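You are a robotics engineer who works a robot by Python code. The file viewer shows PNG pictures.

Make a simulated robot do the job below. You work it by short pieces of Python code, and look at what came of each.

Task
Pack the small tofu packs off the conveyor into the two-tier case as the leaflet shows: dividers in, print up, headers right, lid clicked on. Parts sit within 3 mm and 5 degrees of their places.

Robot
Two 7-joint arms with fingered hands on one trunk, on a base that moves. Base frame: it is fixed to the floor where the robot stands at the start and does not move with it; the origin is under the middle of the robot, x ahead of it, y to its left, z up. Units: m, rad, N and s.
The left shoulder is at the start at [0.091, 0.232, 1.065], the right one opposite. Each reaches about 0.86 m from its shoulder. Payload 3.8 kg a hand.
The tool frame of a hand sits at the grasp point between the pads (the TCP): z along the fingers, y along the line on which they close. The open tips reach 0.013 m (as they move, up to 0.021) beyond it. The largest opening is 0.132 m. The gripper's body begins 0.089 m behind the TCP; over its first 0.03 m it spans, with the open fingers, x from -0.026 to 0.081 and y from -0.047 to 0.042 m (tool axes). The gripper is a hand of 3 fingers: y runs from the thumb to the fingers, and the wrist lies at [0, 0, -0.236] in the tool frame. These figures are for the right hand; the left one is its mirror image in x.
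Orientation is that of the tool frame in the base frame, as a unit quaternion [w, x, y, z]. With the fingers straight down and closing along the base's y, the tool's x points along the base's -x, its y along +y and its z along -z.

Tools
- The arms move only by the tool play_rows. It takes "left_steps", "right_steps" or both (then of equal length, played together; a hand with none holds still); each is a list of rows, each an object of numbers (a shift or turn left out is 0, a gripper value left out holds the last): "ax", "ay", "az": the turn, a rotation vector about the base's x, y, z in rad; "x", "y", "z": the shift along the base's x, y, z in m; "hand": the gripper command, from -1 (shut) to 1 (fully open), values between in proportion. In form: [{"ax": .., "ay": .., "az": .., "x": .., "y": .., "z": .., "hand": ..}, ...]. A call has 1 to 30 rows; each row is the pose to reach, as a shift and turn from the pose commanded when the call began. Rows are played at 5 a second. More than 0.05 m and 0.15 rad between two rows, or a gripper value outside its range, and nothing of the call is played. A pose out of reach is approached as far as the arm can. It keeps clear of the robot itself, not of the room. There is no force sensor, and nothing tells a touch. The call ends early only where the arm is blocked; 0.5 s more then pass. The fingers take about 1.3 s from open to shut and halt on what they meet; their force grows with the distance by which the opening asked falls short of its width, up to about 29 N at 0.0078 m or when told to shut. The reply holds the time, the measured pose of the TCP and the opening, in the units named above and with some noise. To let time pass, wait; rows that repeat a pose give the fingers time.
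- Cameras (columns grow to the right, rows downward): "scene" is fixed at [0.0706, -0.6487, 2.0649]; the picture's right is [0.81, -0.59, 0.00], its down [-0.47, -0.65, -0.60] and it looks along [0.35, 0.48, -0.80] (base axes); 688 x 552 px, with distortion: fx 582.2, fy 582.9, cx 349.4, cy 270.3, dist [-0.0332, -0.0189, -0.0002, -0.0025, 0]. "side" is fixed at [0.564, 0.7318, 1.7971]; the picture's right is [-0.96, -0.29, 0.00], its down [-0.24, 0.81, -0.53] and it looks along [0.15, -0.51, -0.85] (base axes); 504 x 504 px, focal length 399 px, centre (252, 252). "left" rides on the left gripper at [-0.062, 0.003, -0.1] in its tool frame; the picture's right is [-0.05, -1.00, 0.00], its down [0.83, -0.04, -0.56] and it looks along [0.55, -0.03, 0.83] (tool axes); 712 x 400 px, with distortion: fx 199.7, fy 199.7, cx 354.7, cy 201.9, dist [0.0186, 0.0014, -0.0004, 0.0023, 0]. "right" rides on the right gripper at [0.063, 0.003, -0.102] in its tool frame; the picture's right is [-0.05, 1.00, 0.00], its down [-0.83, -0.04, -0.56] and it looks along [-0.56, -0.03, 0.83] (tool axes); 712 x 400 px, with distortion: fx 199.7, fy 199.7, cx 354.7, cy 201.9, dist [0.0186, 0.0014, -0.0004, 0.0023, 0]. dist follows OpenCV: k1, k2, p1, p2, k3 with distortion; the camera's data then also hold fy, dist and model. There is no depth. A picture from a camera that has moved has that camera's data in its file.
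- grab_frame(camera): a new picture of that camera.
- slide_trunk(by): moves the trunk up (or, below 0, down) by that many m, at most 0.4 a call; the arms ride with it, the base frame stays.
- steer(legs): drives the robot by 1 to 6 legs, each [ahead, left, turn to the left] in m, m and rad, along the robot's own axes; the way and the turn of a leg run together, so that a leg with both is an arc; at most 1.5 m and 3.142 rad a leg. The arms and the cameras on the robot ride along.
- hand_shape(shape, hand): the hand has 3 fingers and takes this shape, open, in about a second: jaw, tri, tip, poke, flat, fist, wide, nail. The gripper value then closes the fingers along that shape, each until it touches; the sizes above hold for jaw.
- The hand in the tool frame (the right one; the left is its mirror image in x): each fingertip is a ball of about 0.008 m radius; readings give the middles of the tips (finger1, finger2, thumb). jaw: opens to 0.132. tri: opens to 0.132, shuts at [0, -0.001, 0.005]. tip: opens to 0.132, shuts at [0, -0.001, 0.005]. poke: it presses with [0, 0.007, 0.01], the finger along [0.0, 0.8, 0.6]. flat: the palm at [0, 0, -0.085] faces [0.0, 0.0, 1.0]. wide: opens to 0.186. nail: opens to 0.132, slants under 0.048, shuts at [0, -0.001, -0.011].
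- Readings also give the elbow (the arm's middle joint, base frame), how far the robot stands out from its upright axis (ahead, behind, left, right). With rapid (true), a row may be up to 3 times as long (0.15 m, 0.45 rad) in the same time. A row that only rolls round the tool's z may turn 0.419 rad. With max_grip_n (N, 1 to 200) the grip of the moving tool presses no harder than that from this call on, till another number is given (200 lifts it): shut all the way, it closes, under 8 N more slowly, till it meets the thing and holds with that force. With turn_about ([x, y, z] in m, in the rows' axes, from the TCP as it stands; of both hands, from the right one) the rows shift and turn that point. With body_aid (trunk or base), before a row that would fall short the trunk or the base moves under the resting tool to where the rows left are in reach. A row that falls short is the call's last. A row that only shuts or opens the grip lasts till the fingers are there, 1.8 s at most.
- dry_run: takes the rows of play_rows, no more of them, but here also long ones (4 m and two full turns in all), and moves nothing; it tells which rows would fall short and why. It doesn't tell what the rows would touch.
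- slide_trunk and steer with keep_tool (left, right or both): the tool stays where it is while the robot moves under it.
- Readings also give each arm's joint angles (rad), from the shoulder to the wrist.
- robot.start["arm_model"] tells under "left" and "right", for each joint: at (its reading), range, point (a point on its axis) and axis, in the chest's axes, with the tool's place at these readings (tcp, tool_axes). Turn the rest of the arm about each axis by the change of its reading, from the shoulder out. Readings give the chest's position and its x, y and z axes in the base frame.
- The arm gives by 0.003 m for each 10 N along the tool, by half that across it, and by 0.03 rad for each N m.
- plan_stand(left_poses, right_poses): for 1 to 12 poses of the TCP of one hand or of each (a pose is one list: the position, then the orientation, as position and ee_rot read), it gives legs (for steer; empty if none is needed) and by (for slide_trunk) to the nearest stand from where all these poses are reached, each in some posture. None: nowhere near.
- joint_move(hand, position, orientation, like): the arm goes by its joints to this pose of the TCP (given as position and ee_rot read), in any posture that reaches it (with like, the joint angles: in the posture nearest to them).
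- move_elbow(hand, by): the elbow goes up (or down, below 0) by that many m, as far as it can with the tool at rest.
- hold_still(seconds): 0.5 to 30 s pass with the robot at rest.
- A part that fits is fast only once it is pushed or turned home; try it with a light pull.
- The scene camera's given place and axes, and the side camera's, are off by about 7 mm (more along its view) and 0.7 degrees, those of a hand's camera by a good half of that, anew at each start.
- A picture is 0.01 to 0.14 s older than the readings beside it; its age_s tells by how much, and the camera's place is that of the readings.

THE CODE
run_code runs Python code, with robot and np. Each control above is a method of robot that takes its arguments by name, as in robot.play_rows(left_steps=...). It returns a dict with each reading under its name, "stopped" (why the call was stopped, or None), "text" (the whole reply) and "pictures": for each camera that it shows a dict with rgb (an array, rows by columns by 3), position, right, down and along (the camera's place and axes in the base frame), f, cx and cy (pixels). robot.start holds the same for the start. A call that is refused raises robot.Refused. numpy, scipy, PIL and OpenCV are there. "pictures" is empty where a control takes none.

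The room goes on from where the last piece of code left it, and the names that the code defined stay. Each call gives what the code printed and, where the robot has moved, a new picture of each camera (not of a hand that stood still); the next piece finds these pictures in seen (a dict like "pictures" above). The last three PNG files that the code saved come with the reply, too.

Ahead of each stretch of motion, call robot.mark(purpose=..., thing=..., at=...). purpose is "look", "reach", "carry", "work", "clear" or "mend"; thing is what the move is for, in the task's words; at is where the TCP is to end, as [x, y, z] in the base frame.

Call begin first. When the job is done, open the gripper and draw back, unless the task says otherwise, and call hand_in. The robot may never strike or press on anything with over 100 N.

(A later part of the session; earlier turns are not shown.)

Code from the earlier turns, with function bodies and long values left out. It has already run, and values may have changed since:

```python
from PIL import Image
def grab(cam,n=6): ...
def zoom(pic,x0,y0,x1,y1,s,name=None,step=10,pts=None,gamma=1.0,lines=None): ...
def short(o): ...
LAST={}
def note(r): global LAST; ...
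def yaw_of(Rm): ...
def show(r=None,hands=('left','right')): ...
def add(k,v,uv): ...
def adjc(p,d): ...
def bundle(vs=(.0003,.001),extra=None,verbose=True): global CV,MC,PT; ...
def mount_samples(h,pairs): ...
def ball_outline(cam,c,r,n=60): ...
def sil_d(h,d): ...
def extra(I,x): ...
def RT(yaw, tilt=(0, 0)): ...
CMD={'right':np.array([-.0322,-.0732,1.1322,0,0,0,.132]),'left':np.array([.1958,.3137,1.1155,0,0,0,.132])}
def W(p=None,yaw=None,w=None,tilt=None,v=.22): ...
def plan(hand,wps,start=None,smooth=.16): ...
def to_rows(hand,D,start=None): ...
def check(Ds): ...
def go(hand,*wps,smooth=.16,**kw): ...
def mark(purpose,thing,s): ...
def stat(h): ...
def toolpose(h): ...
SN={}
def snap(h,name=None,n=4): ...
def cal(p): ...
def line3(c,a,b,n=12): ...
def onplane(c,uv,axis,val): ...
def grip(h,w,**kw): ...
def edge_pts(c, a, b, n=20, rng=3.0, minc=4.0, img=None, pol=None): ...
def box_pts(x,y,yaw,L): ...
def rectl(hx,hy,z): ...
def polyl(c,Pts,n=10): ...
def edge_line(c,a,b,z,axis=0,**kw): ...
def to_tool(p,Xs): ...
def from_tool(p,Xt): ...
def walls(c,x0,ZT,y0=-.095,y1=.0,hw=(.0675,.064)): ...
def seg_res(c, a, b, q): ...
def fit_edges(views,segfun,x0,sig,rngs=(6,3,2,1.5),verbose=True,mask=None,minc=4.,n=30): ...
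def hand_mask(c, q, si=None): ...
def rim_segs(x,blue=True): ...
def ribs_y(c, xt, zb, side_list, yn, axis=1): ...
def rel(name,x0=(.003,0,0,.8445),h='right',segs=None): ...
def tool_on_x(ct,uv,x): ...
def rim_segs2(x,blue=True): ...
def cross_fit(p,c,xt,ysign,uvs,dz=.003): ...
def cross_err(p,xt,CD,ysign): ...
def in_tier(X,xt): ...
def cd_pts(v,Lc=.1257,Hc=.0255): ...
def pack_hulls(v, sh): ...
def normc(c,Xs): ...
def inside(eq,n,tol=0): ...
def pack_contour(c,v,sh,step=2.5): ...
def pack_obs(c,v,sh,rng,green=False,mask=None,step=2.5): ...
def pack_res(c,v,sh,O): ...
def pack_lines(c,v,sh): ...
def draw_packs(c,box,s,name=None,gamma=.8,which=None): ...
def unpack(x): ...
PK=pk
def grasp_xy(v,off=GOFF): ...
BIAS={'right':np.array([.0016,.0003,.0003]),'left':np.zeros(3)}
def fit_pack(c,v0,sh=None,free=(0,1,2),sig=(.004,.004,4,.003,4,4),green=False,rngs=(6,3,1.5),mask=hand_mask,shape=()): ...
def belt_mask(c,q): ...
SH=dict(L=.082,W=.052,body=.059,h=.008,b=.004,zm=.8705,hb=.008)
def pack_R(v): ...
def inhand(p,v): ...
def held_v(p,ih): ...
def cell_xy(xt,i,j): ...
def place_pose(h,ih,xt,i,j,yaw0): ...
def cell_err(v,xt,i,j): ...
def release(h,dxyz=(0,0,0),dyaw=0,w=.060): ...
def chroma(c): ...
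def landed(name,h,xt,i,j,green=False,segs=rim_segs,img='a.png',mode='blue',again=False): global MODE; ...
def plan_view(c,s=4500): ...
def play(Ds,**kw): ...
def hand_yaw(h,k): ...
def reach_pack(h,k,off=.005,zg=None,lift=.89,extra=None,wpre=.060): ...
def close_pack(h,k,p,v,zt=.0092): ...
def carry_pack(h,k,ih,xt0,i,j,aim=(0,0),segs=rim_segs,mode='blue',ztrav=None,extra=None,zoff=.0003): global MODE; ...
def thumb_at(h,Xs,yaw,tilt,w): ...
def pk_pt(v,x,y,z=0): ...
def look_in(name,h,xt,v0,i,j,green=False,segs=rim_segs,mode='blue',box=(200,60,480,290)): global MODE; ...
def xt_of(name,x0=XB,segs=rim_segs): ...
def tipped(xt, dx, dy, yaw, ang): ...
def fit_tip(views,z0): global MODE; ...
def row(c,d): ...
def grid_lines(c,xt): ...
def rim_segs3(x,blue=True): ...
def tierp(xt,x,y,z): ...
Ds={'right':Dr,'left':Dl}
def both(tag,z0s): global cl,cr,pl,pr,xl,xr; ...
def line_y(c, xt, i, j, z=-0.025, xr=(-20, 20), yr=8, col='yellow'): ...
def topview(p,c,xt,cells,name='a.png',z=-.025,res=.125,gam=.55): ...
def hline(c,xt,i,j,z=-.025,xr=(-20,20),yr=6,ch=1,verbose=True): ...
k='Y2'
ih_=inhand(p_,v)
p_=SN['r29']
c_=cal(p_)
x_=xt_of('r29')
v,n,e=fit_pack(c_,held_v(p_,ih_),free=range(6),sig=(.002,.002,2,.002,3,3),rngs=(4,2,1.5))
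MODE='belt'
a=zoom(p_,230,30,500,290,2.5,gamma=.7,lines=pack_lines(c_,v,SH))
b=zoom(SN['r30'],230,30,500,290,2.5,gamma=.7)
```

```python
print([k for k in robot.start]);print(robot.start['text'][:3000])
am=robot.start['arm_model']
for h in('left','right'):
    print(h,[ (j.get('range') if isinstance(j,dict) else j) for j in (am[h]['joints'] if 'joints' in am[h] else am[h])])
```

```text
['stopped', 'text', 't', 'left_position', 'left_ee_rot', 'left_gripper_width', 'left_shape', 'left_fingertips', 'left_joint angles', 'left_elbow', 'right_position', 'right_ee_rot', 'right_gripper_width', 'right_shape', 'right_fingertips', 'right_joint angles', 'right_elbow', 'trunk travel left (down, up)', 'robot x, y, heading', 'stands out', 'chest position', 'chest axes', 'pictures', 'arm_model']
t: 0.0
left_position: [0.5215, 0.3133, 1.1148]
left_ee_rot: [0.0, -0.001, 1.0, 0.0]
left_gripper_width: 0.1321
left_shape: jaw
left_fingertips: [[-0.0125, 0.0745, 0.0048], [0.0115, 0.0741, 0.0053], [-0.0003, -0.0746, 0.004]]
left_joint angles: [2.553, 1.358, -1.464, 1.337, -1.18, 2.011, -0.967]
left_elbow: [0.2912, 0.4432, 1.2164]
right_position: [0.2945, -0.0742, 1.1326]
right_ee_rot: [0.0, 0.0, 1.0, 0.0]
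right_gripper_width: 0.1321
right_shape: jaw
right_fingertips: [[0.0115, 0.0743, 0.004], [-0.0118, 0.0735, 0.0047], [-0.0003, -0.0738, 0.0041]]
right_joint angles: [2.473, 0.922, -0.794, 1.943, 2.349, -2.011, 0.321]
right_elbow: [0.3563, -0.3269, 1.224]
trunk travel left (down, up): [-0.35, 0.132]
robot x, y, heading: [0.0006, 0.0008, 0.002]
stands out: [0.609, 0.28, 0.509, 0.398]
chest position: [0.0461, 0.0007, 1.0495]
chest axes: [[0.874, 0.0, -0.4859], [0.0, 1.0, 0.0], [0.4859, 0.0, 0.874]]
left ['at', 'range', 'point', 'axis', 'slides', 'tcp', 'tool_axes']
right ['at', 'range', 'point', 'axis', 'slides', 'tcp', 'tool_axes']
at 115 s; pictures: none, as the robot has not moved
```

```python
mark('reach','red tofu pack',[.345,.054,.879])
r=note(robot.hand_shape(shape='tip',hand='left'));print(r['text'][:900])
p=grab('left',2);zoom(p,100,100,600,400,2.4,'a.png',step=50);
```

```text
t: 116.2
left_position: [0.5728, 0.0364, 0.85]
left_ee_rot: [0.068, 0.756, 0.646, -0.08]
left_gripper_width: 0.1313
left_shape: tip
left_fingertips: [[-0.0115, 0.074, 0.0053], [0.0115, 0.0741, 0.0053], [0.0004, -0.0748, 0.0048]]
left_joint angles: [2.171, 0.756, -1.396, 2.082, -1.48, 1.255, -1.339]
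left_elbow: [0.6644, 0.3714, 1.1116]
right_position: [0.4549, -0.0229, 0.8465]
right_ee_rot: [-0.079, -0.645, 0.754, 0.094]
right_gripper_width: 0.0307
right_shape: jaw
right_fingertips: [[0.0117, 0.0224, 0.0045], [-0.012, 0.0232, 0.0067], [-0.0008, -0.0236, 0.0045]]
right_joint angles: [1.632, 1.03, -0.859, 2.496, 1.88, -1.749, -1.286]
right_elbow: [0.5063, -0.3193, 1.0025]
trunk travel left (down, up): [-0.35, 0.132]
robot x, y, heading: [0.2152, 0.1446, -0.159]
stands out: [0.471, 0.28, 0.353, 0.486]
chest position: [0.2621, 0.1384, 1.0466]
chest axes: [[0.8617, -0.1368, -0.4886], [0.1568,
at 116 s; pictures: scene, side, a.png
```

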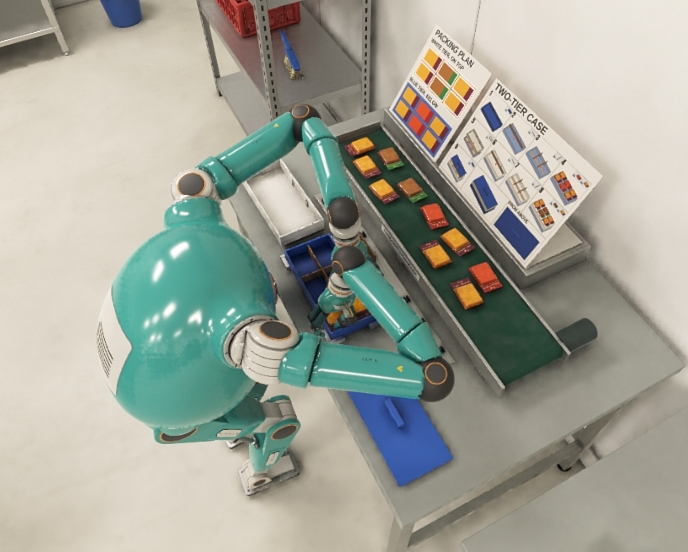

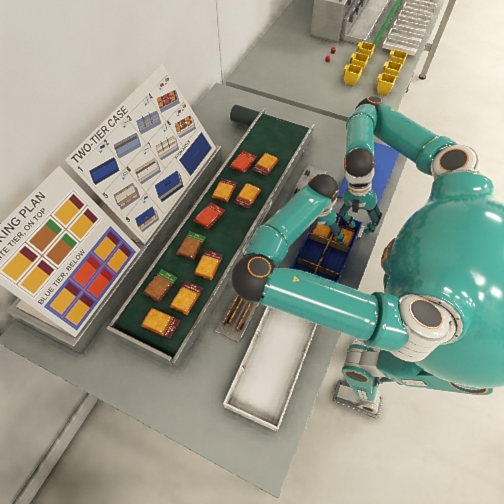

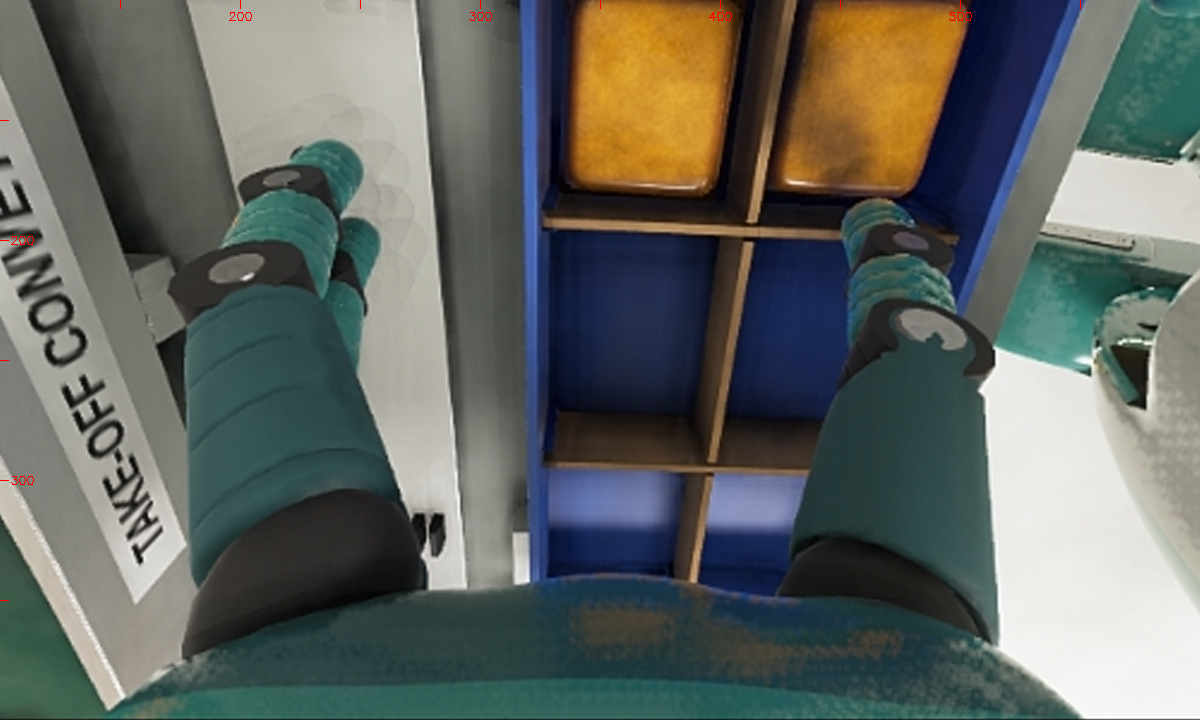

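```python
OFF=.0108;ZG=.8797
def hyaw(h,k,flip=False):
    a=PK[k][2]+(90 if h=='right' else -90)+(180 if flip else 0);return (a+180)%360-180
def reach_plan(h,k,flip=False,lift=None,pre=(),wpre=.060,start=None,shift=(0,0),yaw=None):
    g=grasp_xy(PK[k],OFF)-np.array([.0012,.0003])*(h=='right')-BIAS[h][:2]*(h=='left')+shift;yw=hyaw(h,k,flip) if yaw is None else yaw
    c0=(CMD[h] if start is None else start).copy();d=np.r_[g,0]-np.r_[c0[:2],0];Ld=np.linalg.norm(d);d/=Ld
    wps=list(pre) or [W([c0[0],c0[1],lift or c0[2]+.025],v=.12)]
    zt=max(.925,wps[-1]['p'][2])
    wps+=[W(np.r_[g,.922]-d*.025,yw,wpre,tilt=(0,0),v=.28),W([g[0],g[1],.908],v=.14),W([g[0],g[1],ZG],v=.08)]
    return plan(h,wps,start=start),np.r_[g,ZG]
def look_pre(h,k,flip=False,img='a.png'):
    p=snap(h,k+'_pre');c=cal(p);v,n,e=fit_pack(c,np.r_[PK[k][:3],.8712],mask=belt_mask,free=range(4),sig=(.004,.004,4,.001),green=k[0]=='B')
    ih=inhand(p,v);print('   pack in tool mm',np.round(ih[0]*1000,1),'yaw diff %.1f'%((v[2]+(90 if h=='right' else -90)+180*flip-yaw_of(p['tool'][1])+180)%360-180),n,round(e,2))
    zoom(p,230,50,480,300,3.5,img,lines=pack_lines(c,v,SH));return p,c,v
def delay(h,D,n): return np.vstack([np.repeat(CMD[h][None],n,0),D]) if n else D
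Dl,gl=reach_plan('left','R2',pre=[W([.055,-.045,.885],v=.12),W([.12,-.02,.915],tilt=(-6,0),w=.11,v=.25)])
Dr,gr=reach_plan('right','Y3',flip=True,pre=[W([-.063,-.127,.875],v=.1),W([-.02,-.14,.90],tilt=(0,8),v=.2),W([.12,-.175,.922],tilt=(0,2),w=.05,v=.28)],wpre=.058)
mark('reach','red tofu pack',gl)
Ds={'left':Dl,'right':Dr};print(len(Dl),len(Dr));check(Ds);play(Ds);stat('left');stat('right')
pL,cL,vL=look_pre('left','R2');pR,cR,vR=look_pre('right','Y3',True,'b.png')
```

```text
13 14
Traceback (most recent call last):
  File "code105", line 19, in <module>
    Ds={'left':Dl,'right':Dr};print(len(Dl),len(Dr));check(Ds);play(Ds);stat('left');stat('right')
                                                               ~~~~^^^^
  File "code70", line 7, in play
    with contextlib.redirect_stdout(buf):r=_play(Ds,**kw)
                                           ~~~~~^^^^^^^^^
  File "code21", line 35, in play
    r=note(robot.play_rows(**{h+'_steps':to_rows(h,D[i:i+30]) for h,D in Ds.items()},**kw))
           ~~~~~~~~~~~~~~~^^^^^^^^^^^^^^^^^^^^^^^^^^^^^^^^^^^^^^^^^^^^^^^^^^^^^^^^^^^^^^^^
Refused: row 6 steps farther than a row can; nothing moved
at 116 s; pictures: scene, side
```

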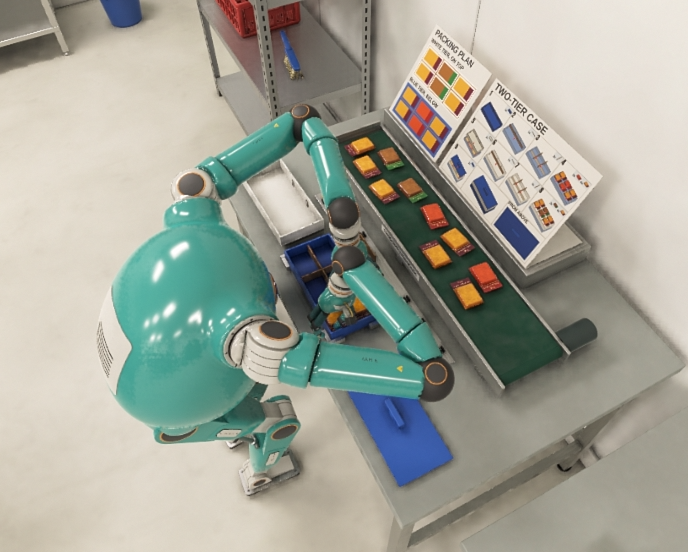

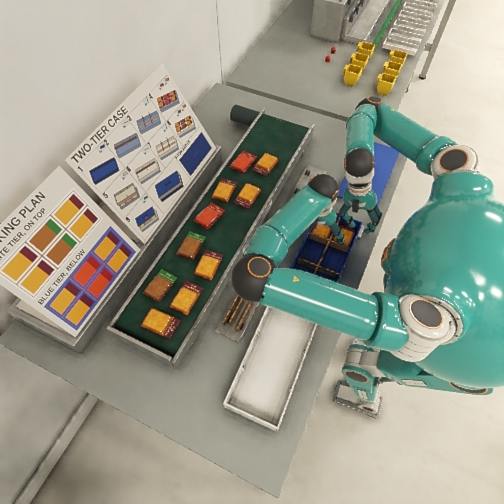

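```python
def reach_plan(h,k,flip=False,lift=None,pre=(),wpre=.060,start=None,shift=(0,0),yaw=None,hover=False):
    g=grasp_xy(PK[k],OFF)-np.array([.0012,.0003])*(h=='right')-BIAS[h][:2]*(h=='left')+shift;yw=hyaw(h,k,flip) if yaw is None else yaw
    c0=(CMD[h] if start is None else start).copy();d=np.r_[g,0]-np.r_[c0[:2],0];Ld=np.linalg.norm(d);d/=Ld
    wps=list(pre) or [W([c0[0],c0[1],lift or c0[2]+.025],v=.12)]
    wps+=[W(np.r_[g,.922]-d*.025,yw,wpre,tilt=(0,0),v=.23),W([g[0],g[1],.906],v=.14)]+([] if hover else [W([g[0],g[1],ZG],v=.08)])
    return plan(h,wps,start=start),np.r_[g,ZG]
Dl,gl=reach_plan('left','R2',pre=[W([.055,-.045,.885],v=.12),W([.12,-.02,.915],tilt=(-6,0),w=.11,v=.22)],hover=True)
Dr,gr=reach_plan('right','Y3',flip=True,pre=[W([-.063,-.127,.875],v=.1),W([-.02,-.14,.90],tilt=(0,8),v=.2),W([.12,-.175,.922],tilt=(0,2),w=.05,v=.23)],wpre=.058)
mark('reach','red tofu pack',gl)
Ds={'left':Dl,'right':Dr};print(len(Dl),len(Dr));check(Ds);play(Ds);stat('left');stat('right')
pL,cL,vL=look_pre('left','R2');pR,cR,vR=look_pre('right','Y3',True,'b.png')
```

```text
12 15
t 119.4 left cmd [   0.3459    0.054     0.906  -100.4753    0.        0.        0.06  ] err mm [2.4 0.6 0.3] deg [-0.08  0.08 -0.22] w 0.0595 
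  tips [[-0.0121, 0.0377, 0.0058], [0.012, 0.037, 0.0046], [0.0002, -0.0388, 0.004]] q [2.225, 0.459, -1.428, 0.564, -1.398, 1.658, -2.737] chest z 1.051
t 119.4 right cmd [ 0.2772 -0.2187  0.8797 84.1373  0.      0.      0.058 ] err mm [ 0.3 -0.2  0.4] deg [0.24 0.25 0.16] w 0.0578 
  tips [[0.0118, 0.0365, 0.0041], [-0.0116, 0.037, 0.0052], [0.0, -0.0383, 0.0039]] q [1.869, 1.045, -1.052, 1.381, 1.56, -1.745, -2.286] chest z 1.051
snap R2_pre read [2.4 0.6 0.3] [-0.08  0.08 -0.22] cam [-0.8  1.   1.7] [-0.09 -0.07 -0.07]
   pack in tool mm [-9.7 -0.6 36.3] yaw diff 0.2 112 0.22
snap Y3_pre read [ 0.3 -0.2  0.4] [0.24 0.25 0.16] cam [ 1.3 -0.5  0.3] [0.29 0.16 0.18]
   pack in tool mm [-10.   -0.8   9.2] yaw diff -0.1 115 0.24
at 119 s; pictures: scene, right, left, side, a.png, b.png
```

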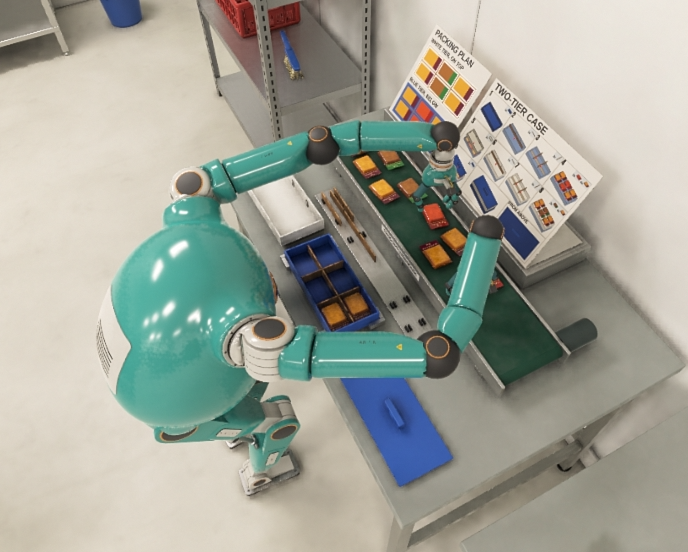

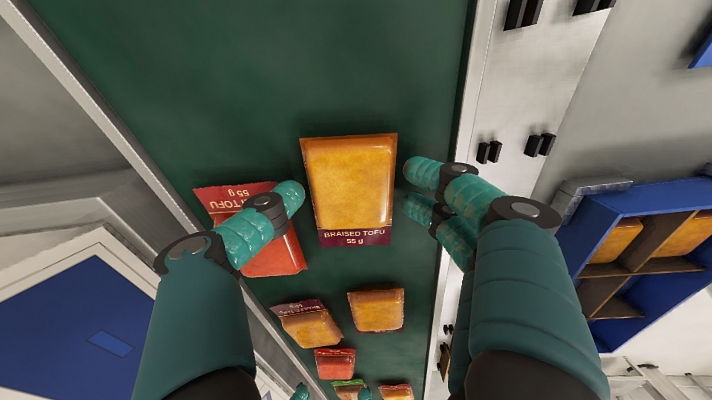

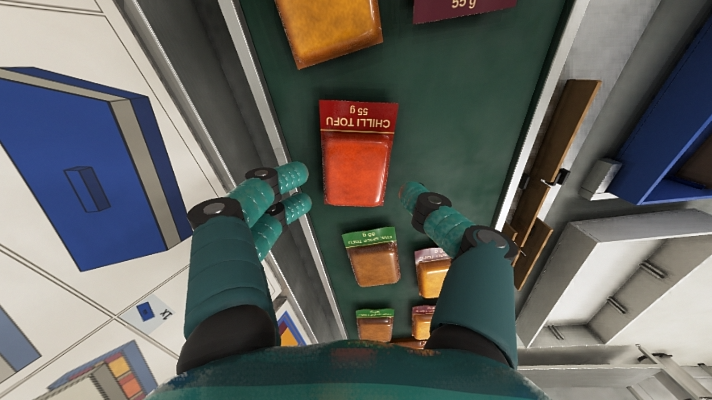

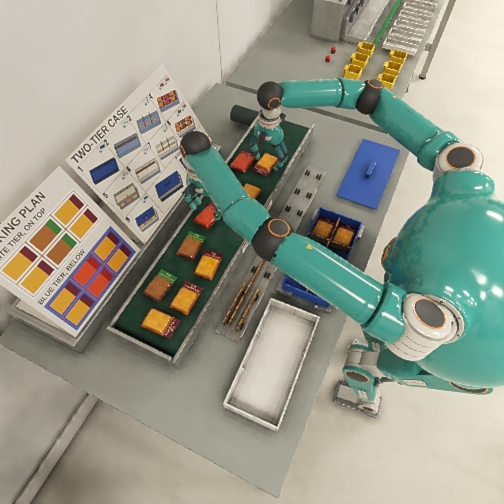

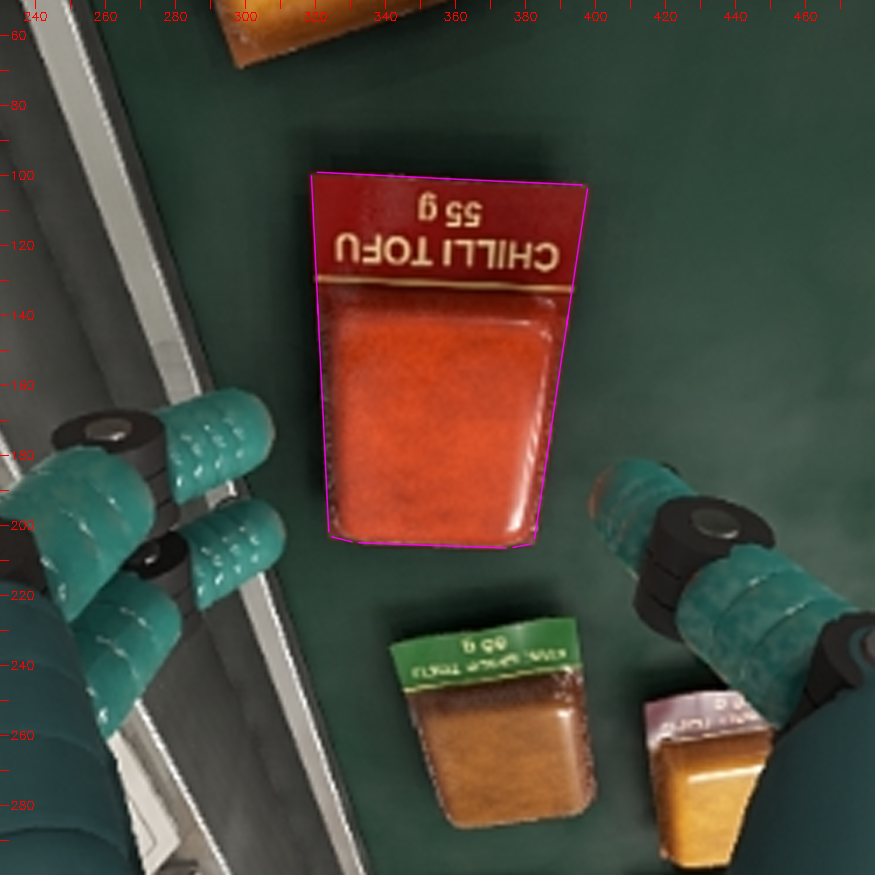

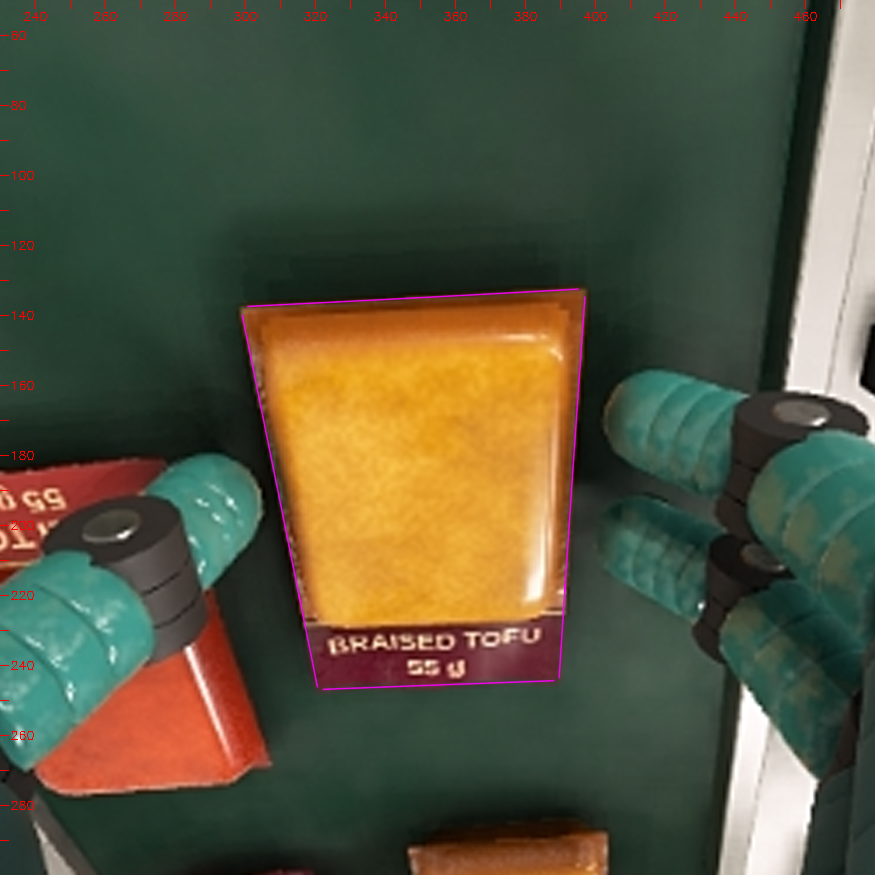

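```python
l0=CMD['left'].copy();d=RT(l0[3])@np.array([.0008,-.0002,.0273]);tl=l0[:3]+d
Dl=plan('left',[W(tl,v=.07)],smooth=.08);E=Dl[-1].copy();E[6]=.030;Dl=np.vstack([Dl,Dl[-1:],E])
Dr=np.repeat(CMD['right'][None],len(Dl),0);Dr[-1,6]=.030
play({'left':Dl,'right':Dr},max_grip_n=8);stat('left');stat('right')
def look_held(h,k,v,img='a.png'):
    p=snap(h,k+'_held');c=cal(p)
    v,n,e=fit_pack(c,np.r_[v[:4],0,0],mask=belt_mask,free=range(6),sig=(.003,.003,3,.002,3,3),green=k[0]=='B');ih=inhand(p,v)
    print('   held: in tool mm',np.round(ih[0]*1000,1),'tilt',np.round(v[4:],1),n,round(e,2));zoom(p,230,50,480,300,3.5,img,lines=pack_lines(c,v,SH));return ih
ihL=look_held('left','R2',vL);ihR=look_held('right','Y3',vR,'b.png')
```

```text
t 121.5 left cmd [   0.3458    0.0548    0.8787 -100.4753    0.        0.        0.03  ] err mm [-0.7 -0.5  0.1] deg [-0.08  0.08 -0.22] w 0.0462 
  tips [[-0.0121, 0.0315, 0.0049], [0.0129, 0.0309, 0.0052], [-0.0002, -0.0315, 0.0036]] q [2.18, 0.476, -1.433, 0.63, -1.408, 1.611, -2.702] chest z 1.051
t 121.5 right cmd [ 0.2772 -0.2187  0.8797 84.1373  0.      0.      0.03  ] err mm [ 0.3 -0.2  0.3] deg [0.24 0.25 0.16] w 0.0468 
  tips [[0.0121, 0.0309, 0.0051], [-0.0121, 0.0311, 0.0049], [0.0003, -0.0315, 0.0046]] q [1.869, 1.045, -1.052, 1.381, 1.56, -1.745, -2.285] chest z 1.051
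snap R2_held read [-0.7 -0.5  0.1] [-0.08  0.08 -0.22] cam [-0.4  0.2 -0.1] [-0.1   0.06 -0.07]
   held: in tool mm [-9.7  0.3  7.5] tilt [-0.2 -1.7] 119 0.09
snap Y3_held read [ 0.3 -0.2  0.3] [0.24 0.25 0.16] cam [ 1.3 -0.5  0.2] [0.28 0.16 0.17]
   held: in tool mm [-10.5   0.   10.2] tilt [-0.7 -1.2] 107 0.23
at 122 s; pictures: scene, right, left, side, a.png, b.png
```

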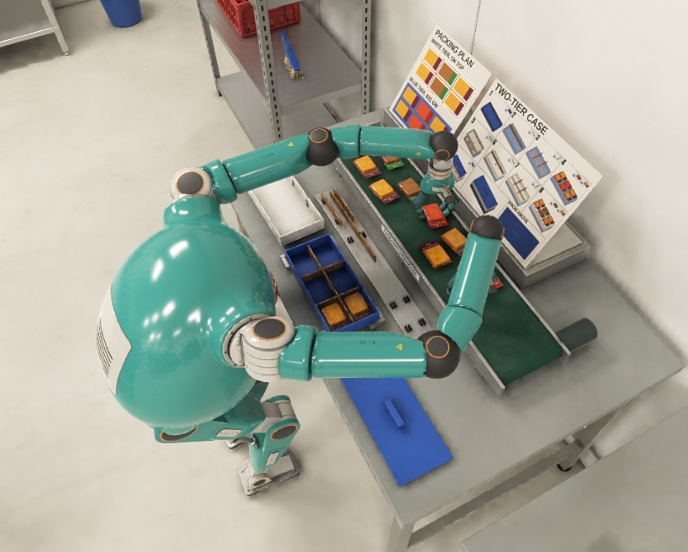

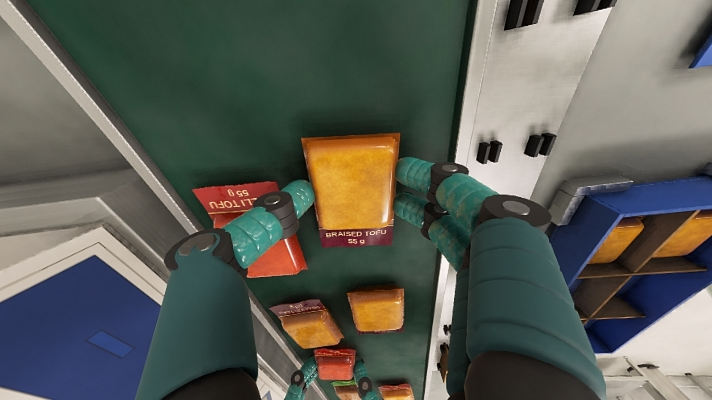

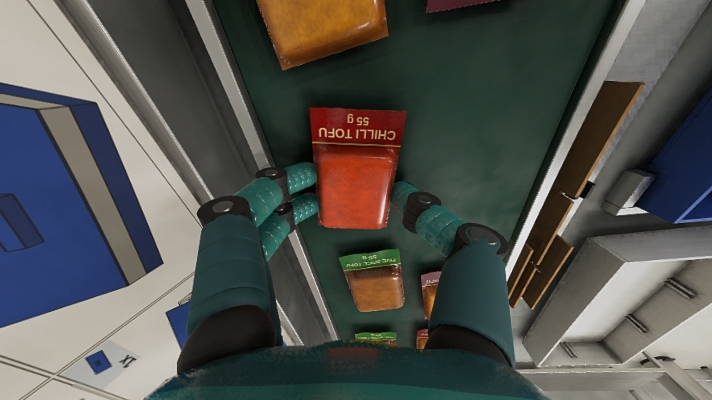

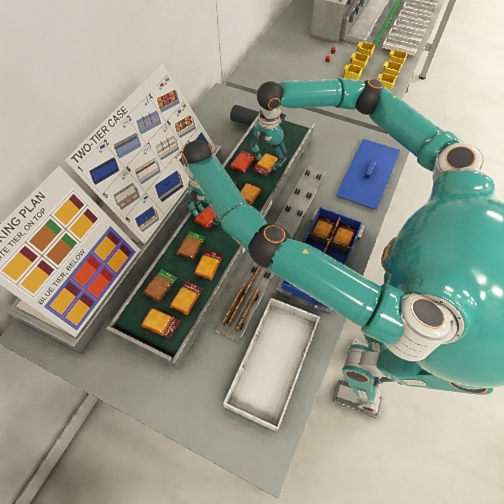

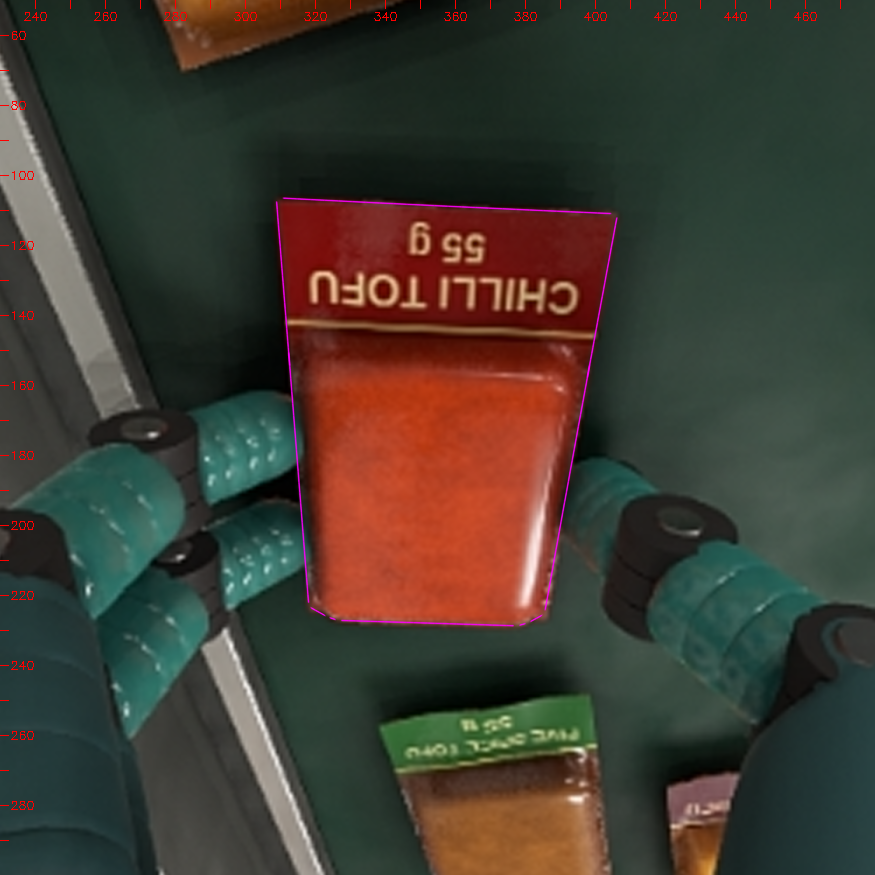

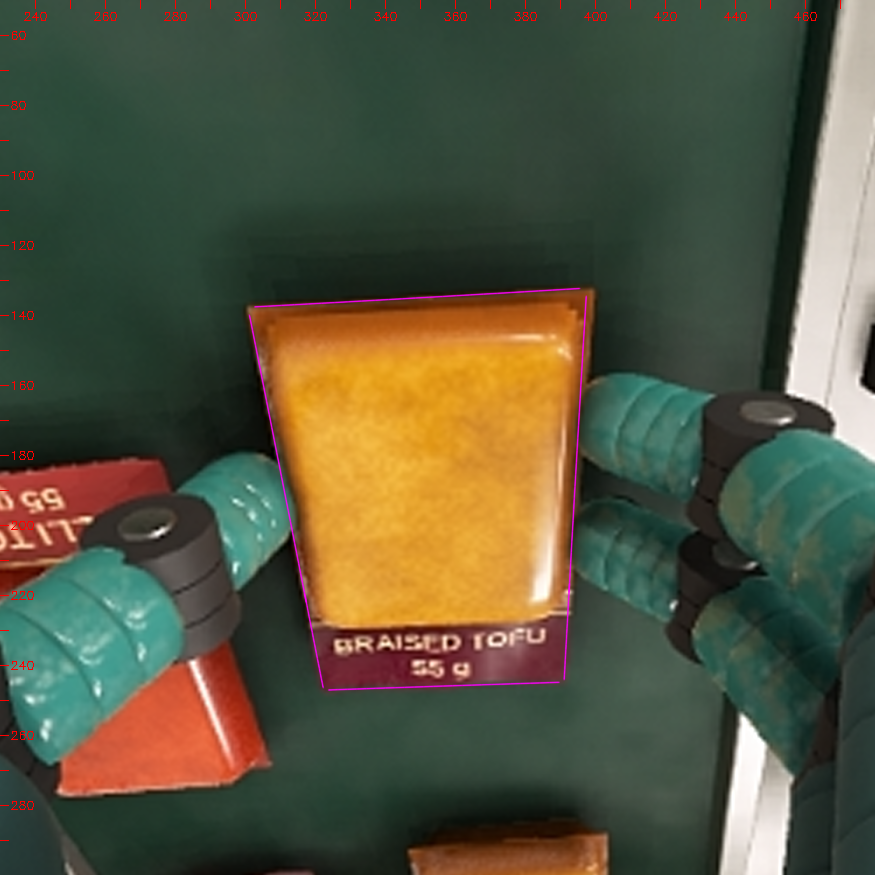

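```python
def carry_plan(h,k,ih,xt0,i,j,yaw0,aim=(0,-.0007),clear=.002,ztrav=None,mid=(),start=None):
    tp,yw=place_pose(h,ih,xt0,i,j,yaw0);tp[:2]+=aim;tp[2]=xt0[3]+.013+clear-BIAS[h][2]
    c0=(CMD[h] if start is None else start).copy();zt=ztrav or max(.914,tp[2]+.03)
    d=tp-c0[:3];d[2]=0;d/=np.linalg.norm(d)
    wps=[W([c0[0],c0[1],.912],v=.1)]+list(mid)+[W(np.r_[tp[:2],zt]-d*.025,yw),W([tp[0],tp[1],tp[2]+.022],v=.15),W(tp,v=.07)]
    return plan(h,wps,start=start),tp
def look_over(h,k,ih,xt0,i,j,segs=rim_segs,mode='blue',img='a.png'):
    global MODE
    p,c,xt=rel(k+'_over',xt0,h=h,segs=segs);MODE=mode
    v,n,e=fit_pack(c,held_v(p,ih),free=range(6),sig=(.002,.002,2,.002,3,3),green=k[0]=='B',rngs=(3,2,1.5));MODE='belt'
    cell_err(held_v(p,ih),xt,i,j);d,a=cell_err(v,xt,i,j)
    zoom(p,200,20,560,330,3,img,gamma=.75,lines=pack_lines(c,v,SH)+grid_lines(c,xt));return p,xt,d,a
XL=np.array([.0016,.0009,-.3,.8433])
D,tp=carry_plan('left','R2',ihL,XL,-1,0,-90);mark('carry','red tofu pack',tp)
Ds={'left':D};check(Ds);play(Ds);stat('left')
p,xt,d,a=look_over('left','R2',ihL,XL,-1,0)
```

```text
t 125.0 left cmd [ -0.0311   0.01     0.8583 -90.4915   0.       0.       0.03  ] err mm [-1.1 -1.1 -0.1] deg [ 0.    0.   -0.16] w 0.0458 
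  tips [[-0.0121, 0.0315, 0.0049], [0.0129, 0.0309, 0.0052], [-0.0002, -0.0315, 0.0036]] q [2.276, 0.754, -1.417, 2.32, -1.379, 1.381, -1.112] chest z 1.048
snap R2_over read [-1.1 -1.1 -0.1] [ 0.    0.   -0.16] cam [-1.5  0.5  0.3] [-0.05  0.06 -0.05]
   rim [ 0.0011  0.     -0.3209  0.8439]  TCP above rim mm 14.55
   pack offset mm x -0.8 y -0.2, seam z 7.1, yaw -0.1 [-0.2 -1.6]
   pack offset mm x -1.2 y -0.6, seam z 7.5, yaw 0.1 [0.3 0.4]
at 125 s; pictures: scene, left, side, a.png
```

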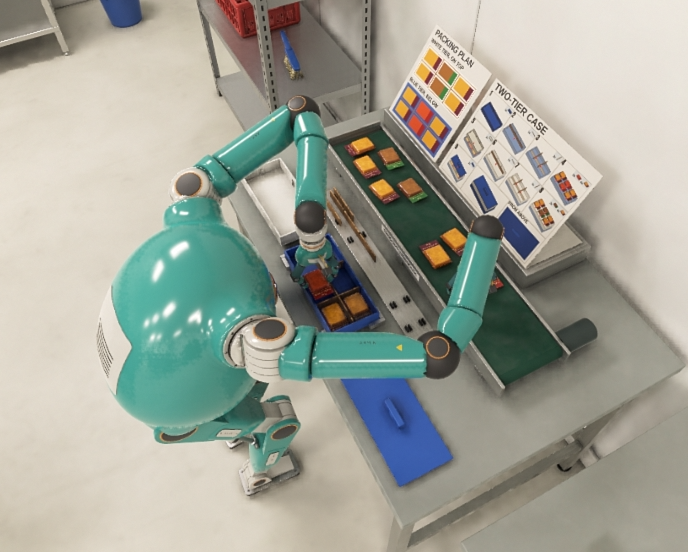

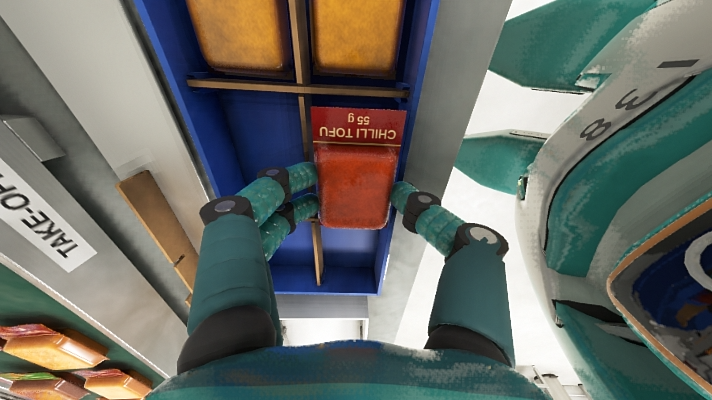

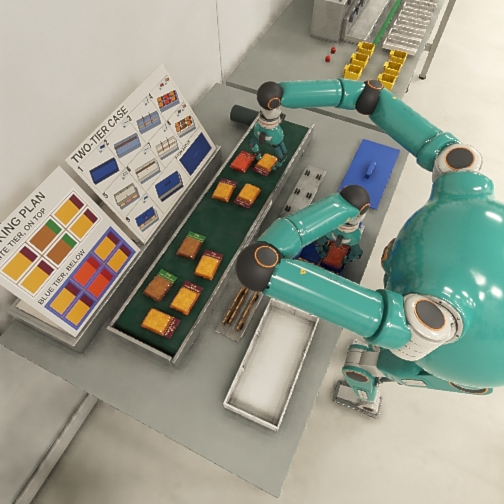

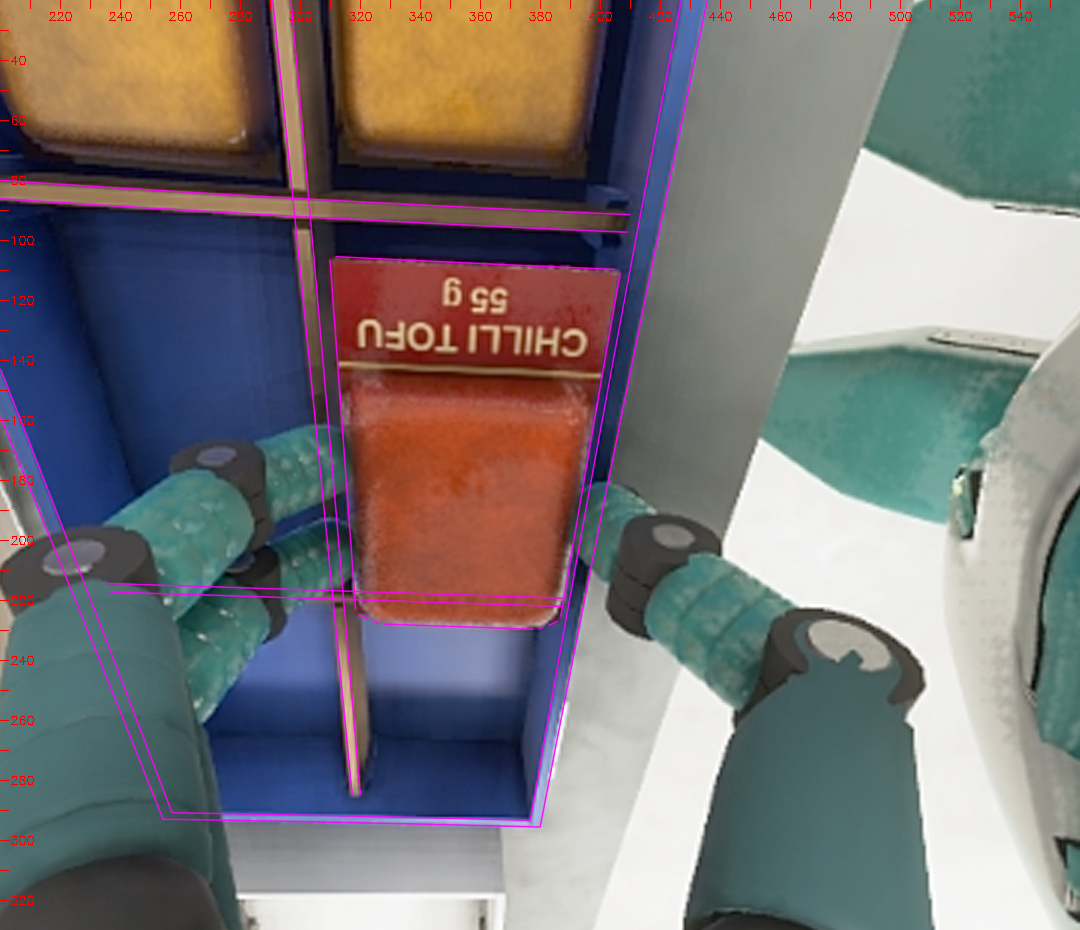

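```python
def ease_open(h,d=(0,0,0),dyaw=0,ws=(.036,.0393,.0426,.0459,.0492,.0525,.0558)):
    c0=CMD[h].copy();c0[:3]+=np.array(d)*1e-3;c0[3]+=dyaw;D=np.repeat(c0[None],len(ws),0);D[:,6]=ws;D[:,2]-=np.arange(len(ws))*.00008
    t0=LAST['t'];play({h:D});print('   took %.1f s, w'%(LAST['t']-t0),LAST[h+'_gripper_width'])
ease_open('left',(1.0,0,0))
def look_landed(h,k,xt,i,j,segs=rim_segs,mode='blue'):
    global MODE
    p,c,xt=rel(k+'_in',xt,h=h,segs=segs);xy=cell_xy(xt,i,j);MODE=mode
    v,n,e=fit_pack(c,[xy[0],xy[1],xt[2],xt[3]-.0248],free=range(3),sig=(.004,.004,4,.0003),green=k[0]=='B',rngs=(5,3,1.5));MODE='belt'
    print('   n',n,'res %.2f'%e);cell_err(v,xt,i,j)
    topview(p,c,xt,[(i,j)],'b.png');zoom(p,220,30,500,300,3.5,'a.png',gamma=.7,lines=pack_lines(c,v,SH)+grid_lines(c,xt));return p,c,xt,v
p,c,xt,v=look_landed('left','R2',xt,-1,0)
```

```text
took 1.9 s, w 0.0545
snap R2_in read [-1.5 -1.2  0.6] [-0.09  0.07 -0.16] cam [-1.2 -0.1 -0.5] [-0.04 -0.04 -0.03]
   rim [ 0.0011  0.     -0.2885  0.8435]  TCP above rim mm 14.40
   n 121 res 0.18
   pack offset mm x -0.2 y 0.9, seam z -24.8, yaw 1.7 []
at 127 s; pictures: scene, left, side, b.png, a.png
```

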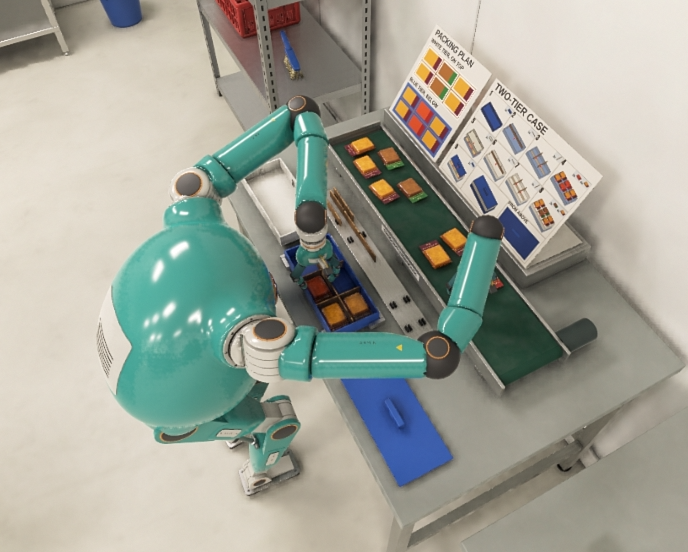

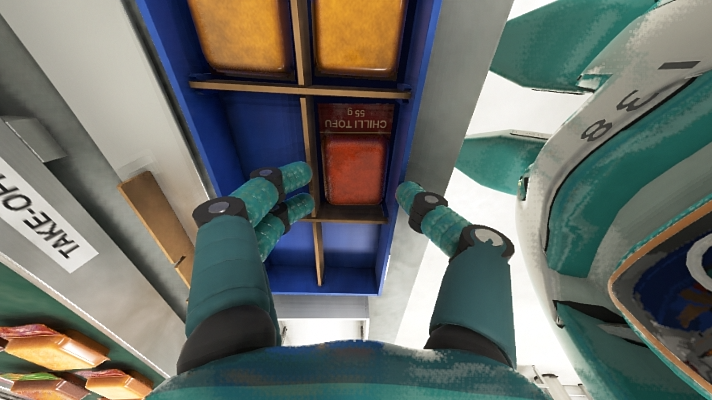

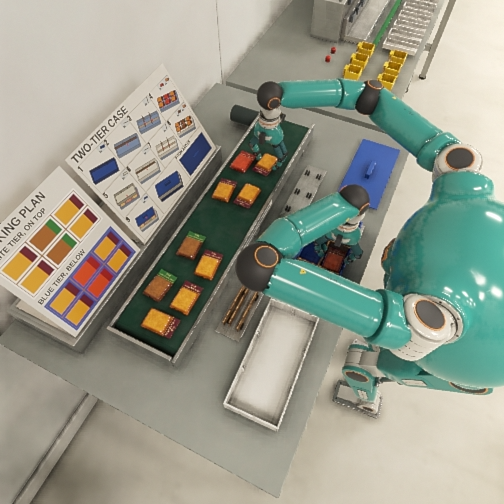

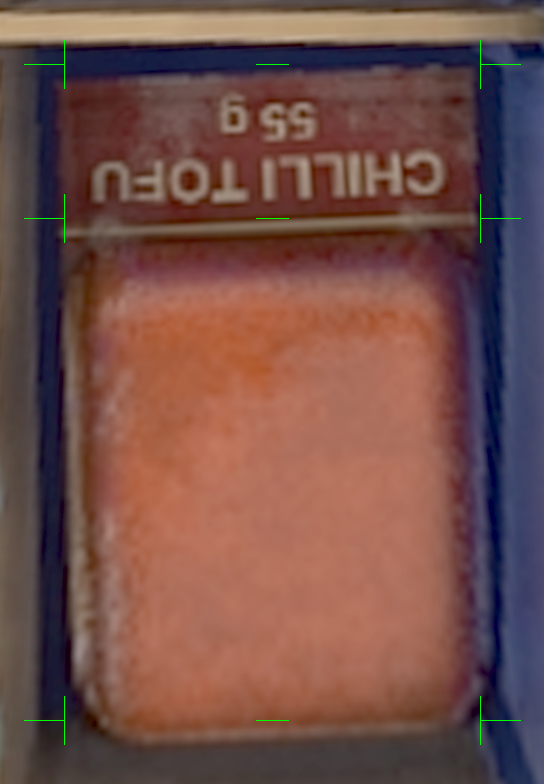

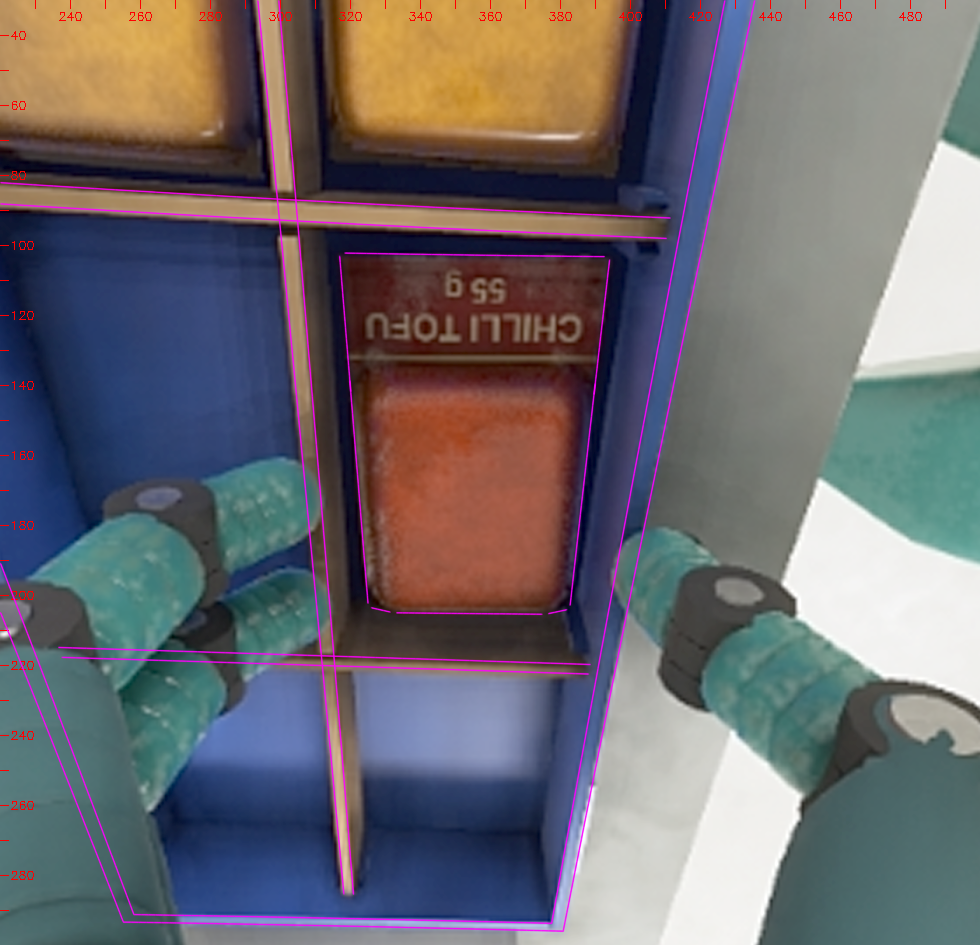

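```python
XW0=np.array([.0067,.3407,1.9,.843])
l0=CMD['left'].copy()
Dl=plan('left',[W([l0[0],l0[1]+.003,.885],v=.1),W([-.01,.12,.915],w=.09),W([XW0[0],XW0[1],.915],yaw=-90+XW0[2],w=.132)])
XR=np.array([.0024,.0012,-.3,.8433])
Dr,tp=carry_plan('right','Y3',ihR,XR,-1,1,-90);mark('carry','yellow tofu pack',tp)
Ds={'left':Dl,'right':Dr};print(len(Dl),len(Dr));check(Ds);play(Ds);stat('right');stat('left')
p,xt,d,a=look_over('right','Y3',ihR,XR,-1,1)
```

```text
12 29
t 133.1 right cmd [ -0.0311   0.1059   0.858  -90.6362   0.       0.       0.03  ] err mm [ 2.2 -1.   0.5] deg [-0.09  0.07  0.23] w 0.0457 
  tips [[0.0121, 0.0309, 0.0051], [-0.0121, 0.0311, 0.0049], [0.0003, -0.0315, 0.0046]] q [2.192, 0.377, -1.297, 1.955, 1.686, -1.548, 2.061] chest z 1.0531
t 133.1 left cmd [  0.0067   0.3407   0.915  -88.1      0.       0.       0.132 ] err mm [-0.4 -0.4 -0.9] deg [ 0.18 -0.15  0.04] w 0.1316 
  tips [[-0.0117, 0.0744, 0.0047], [0.0116, 0.0733, 0.0043], [0.0004, -0.0749, 0.0043]] q [1.799, 2.049, -1.072, 2.409, -1.178, 1.506, -2.274] chest z 1.0531
snap Y3_over read [ 2.2 -1.   0.5] [-0.09  0.07  0.23] cam [ 3.1 -0.7  0.4] [-0.28 -0.    0.11]
   rim [ 0.0033  0.0012 -0.2303  0.8423]  TCP above rim mm 16.13
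   pack offset mm x 0.4 y -1.9, seam z 6.0, yaw 0.1 [-0.5 -1.2]
   pack offset mm x 0.4 y -1.0, seam z 7.8, yaw -0.4 [0.1 0.2]
at 133 s; pictures: scene, right, left, side, a.png
```

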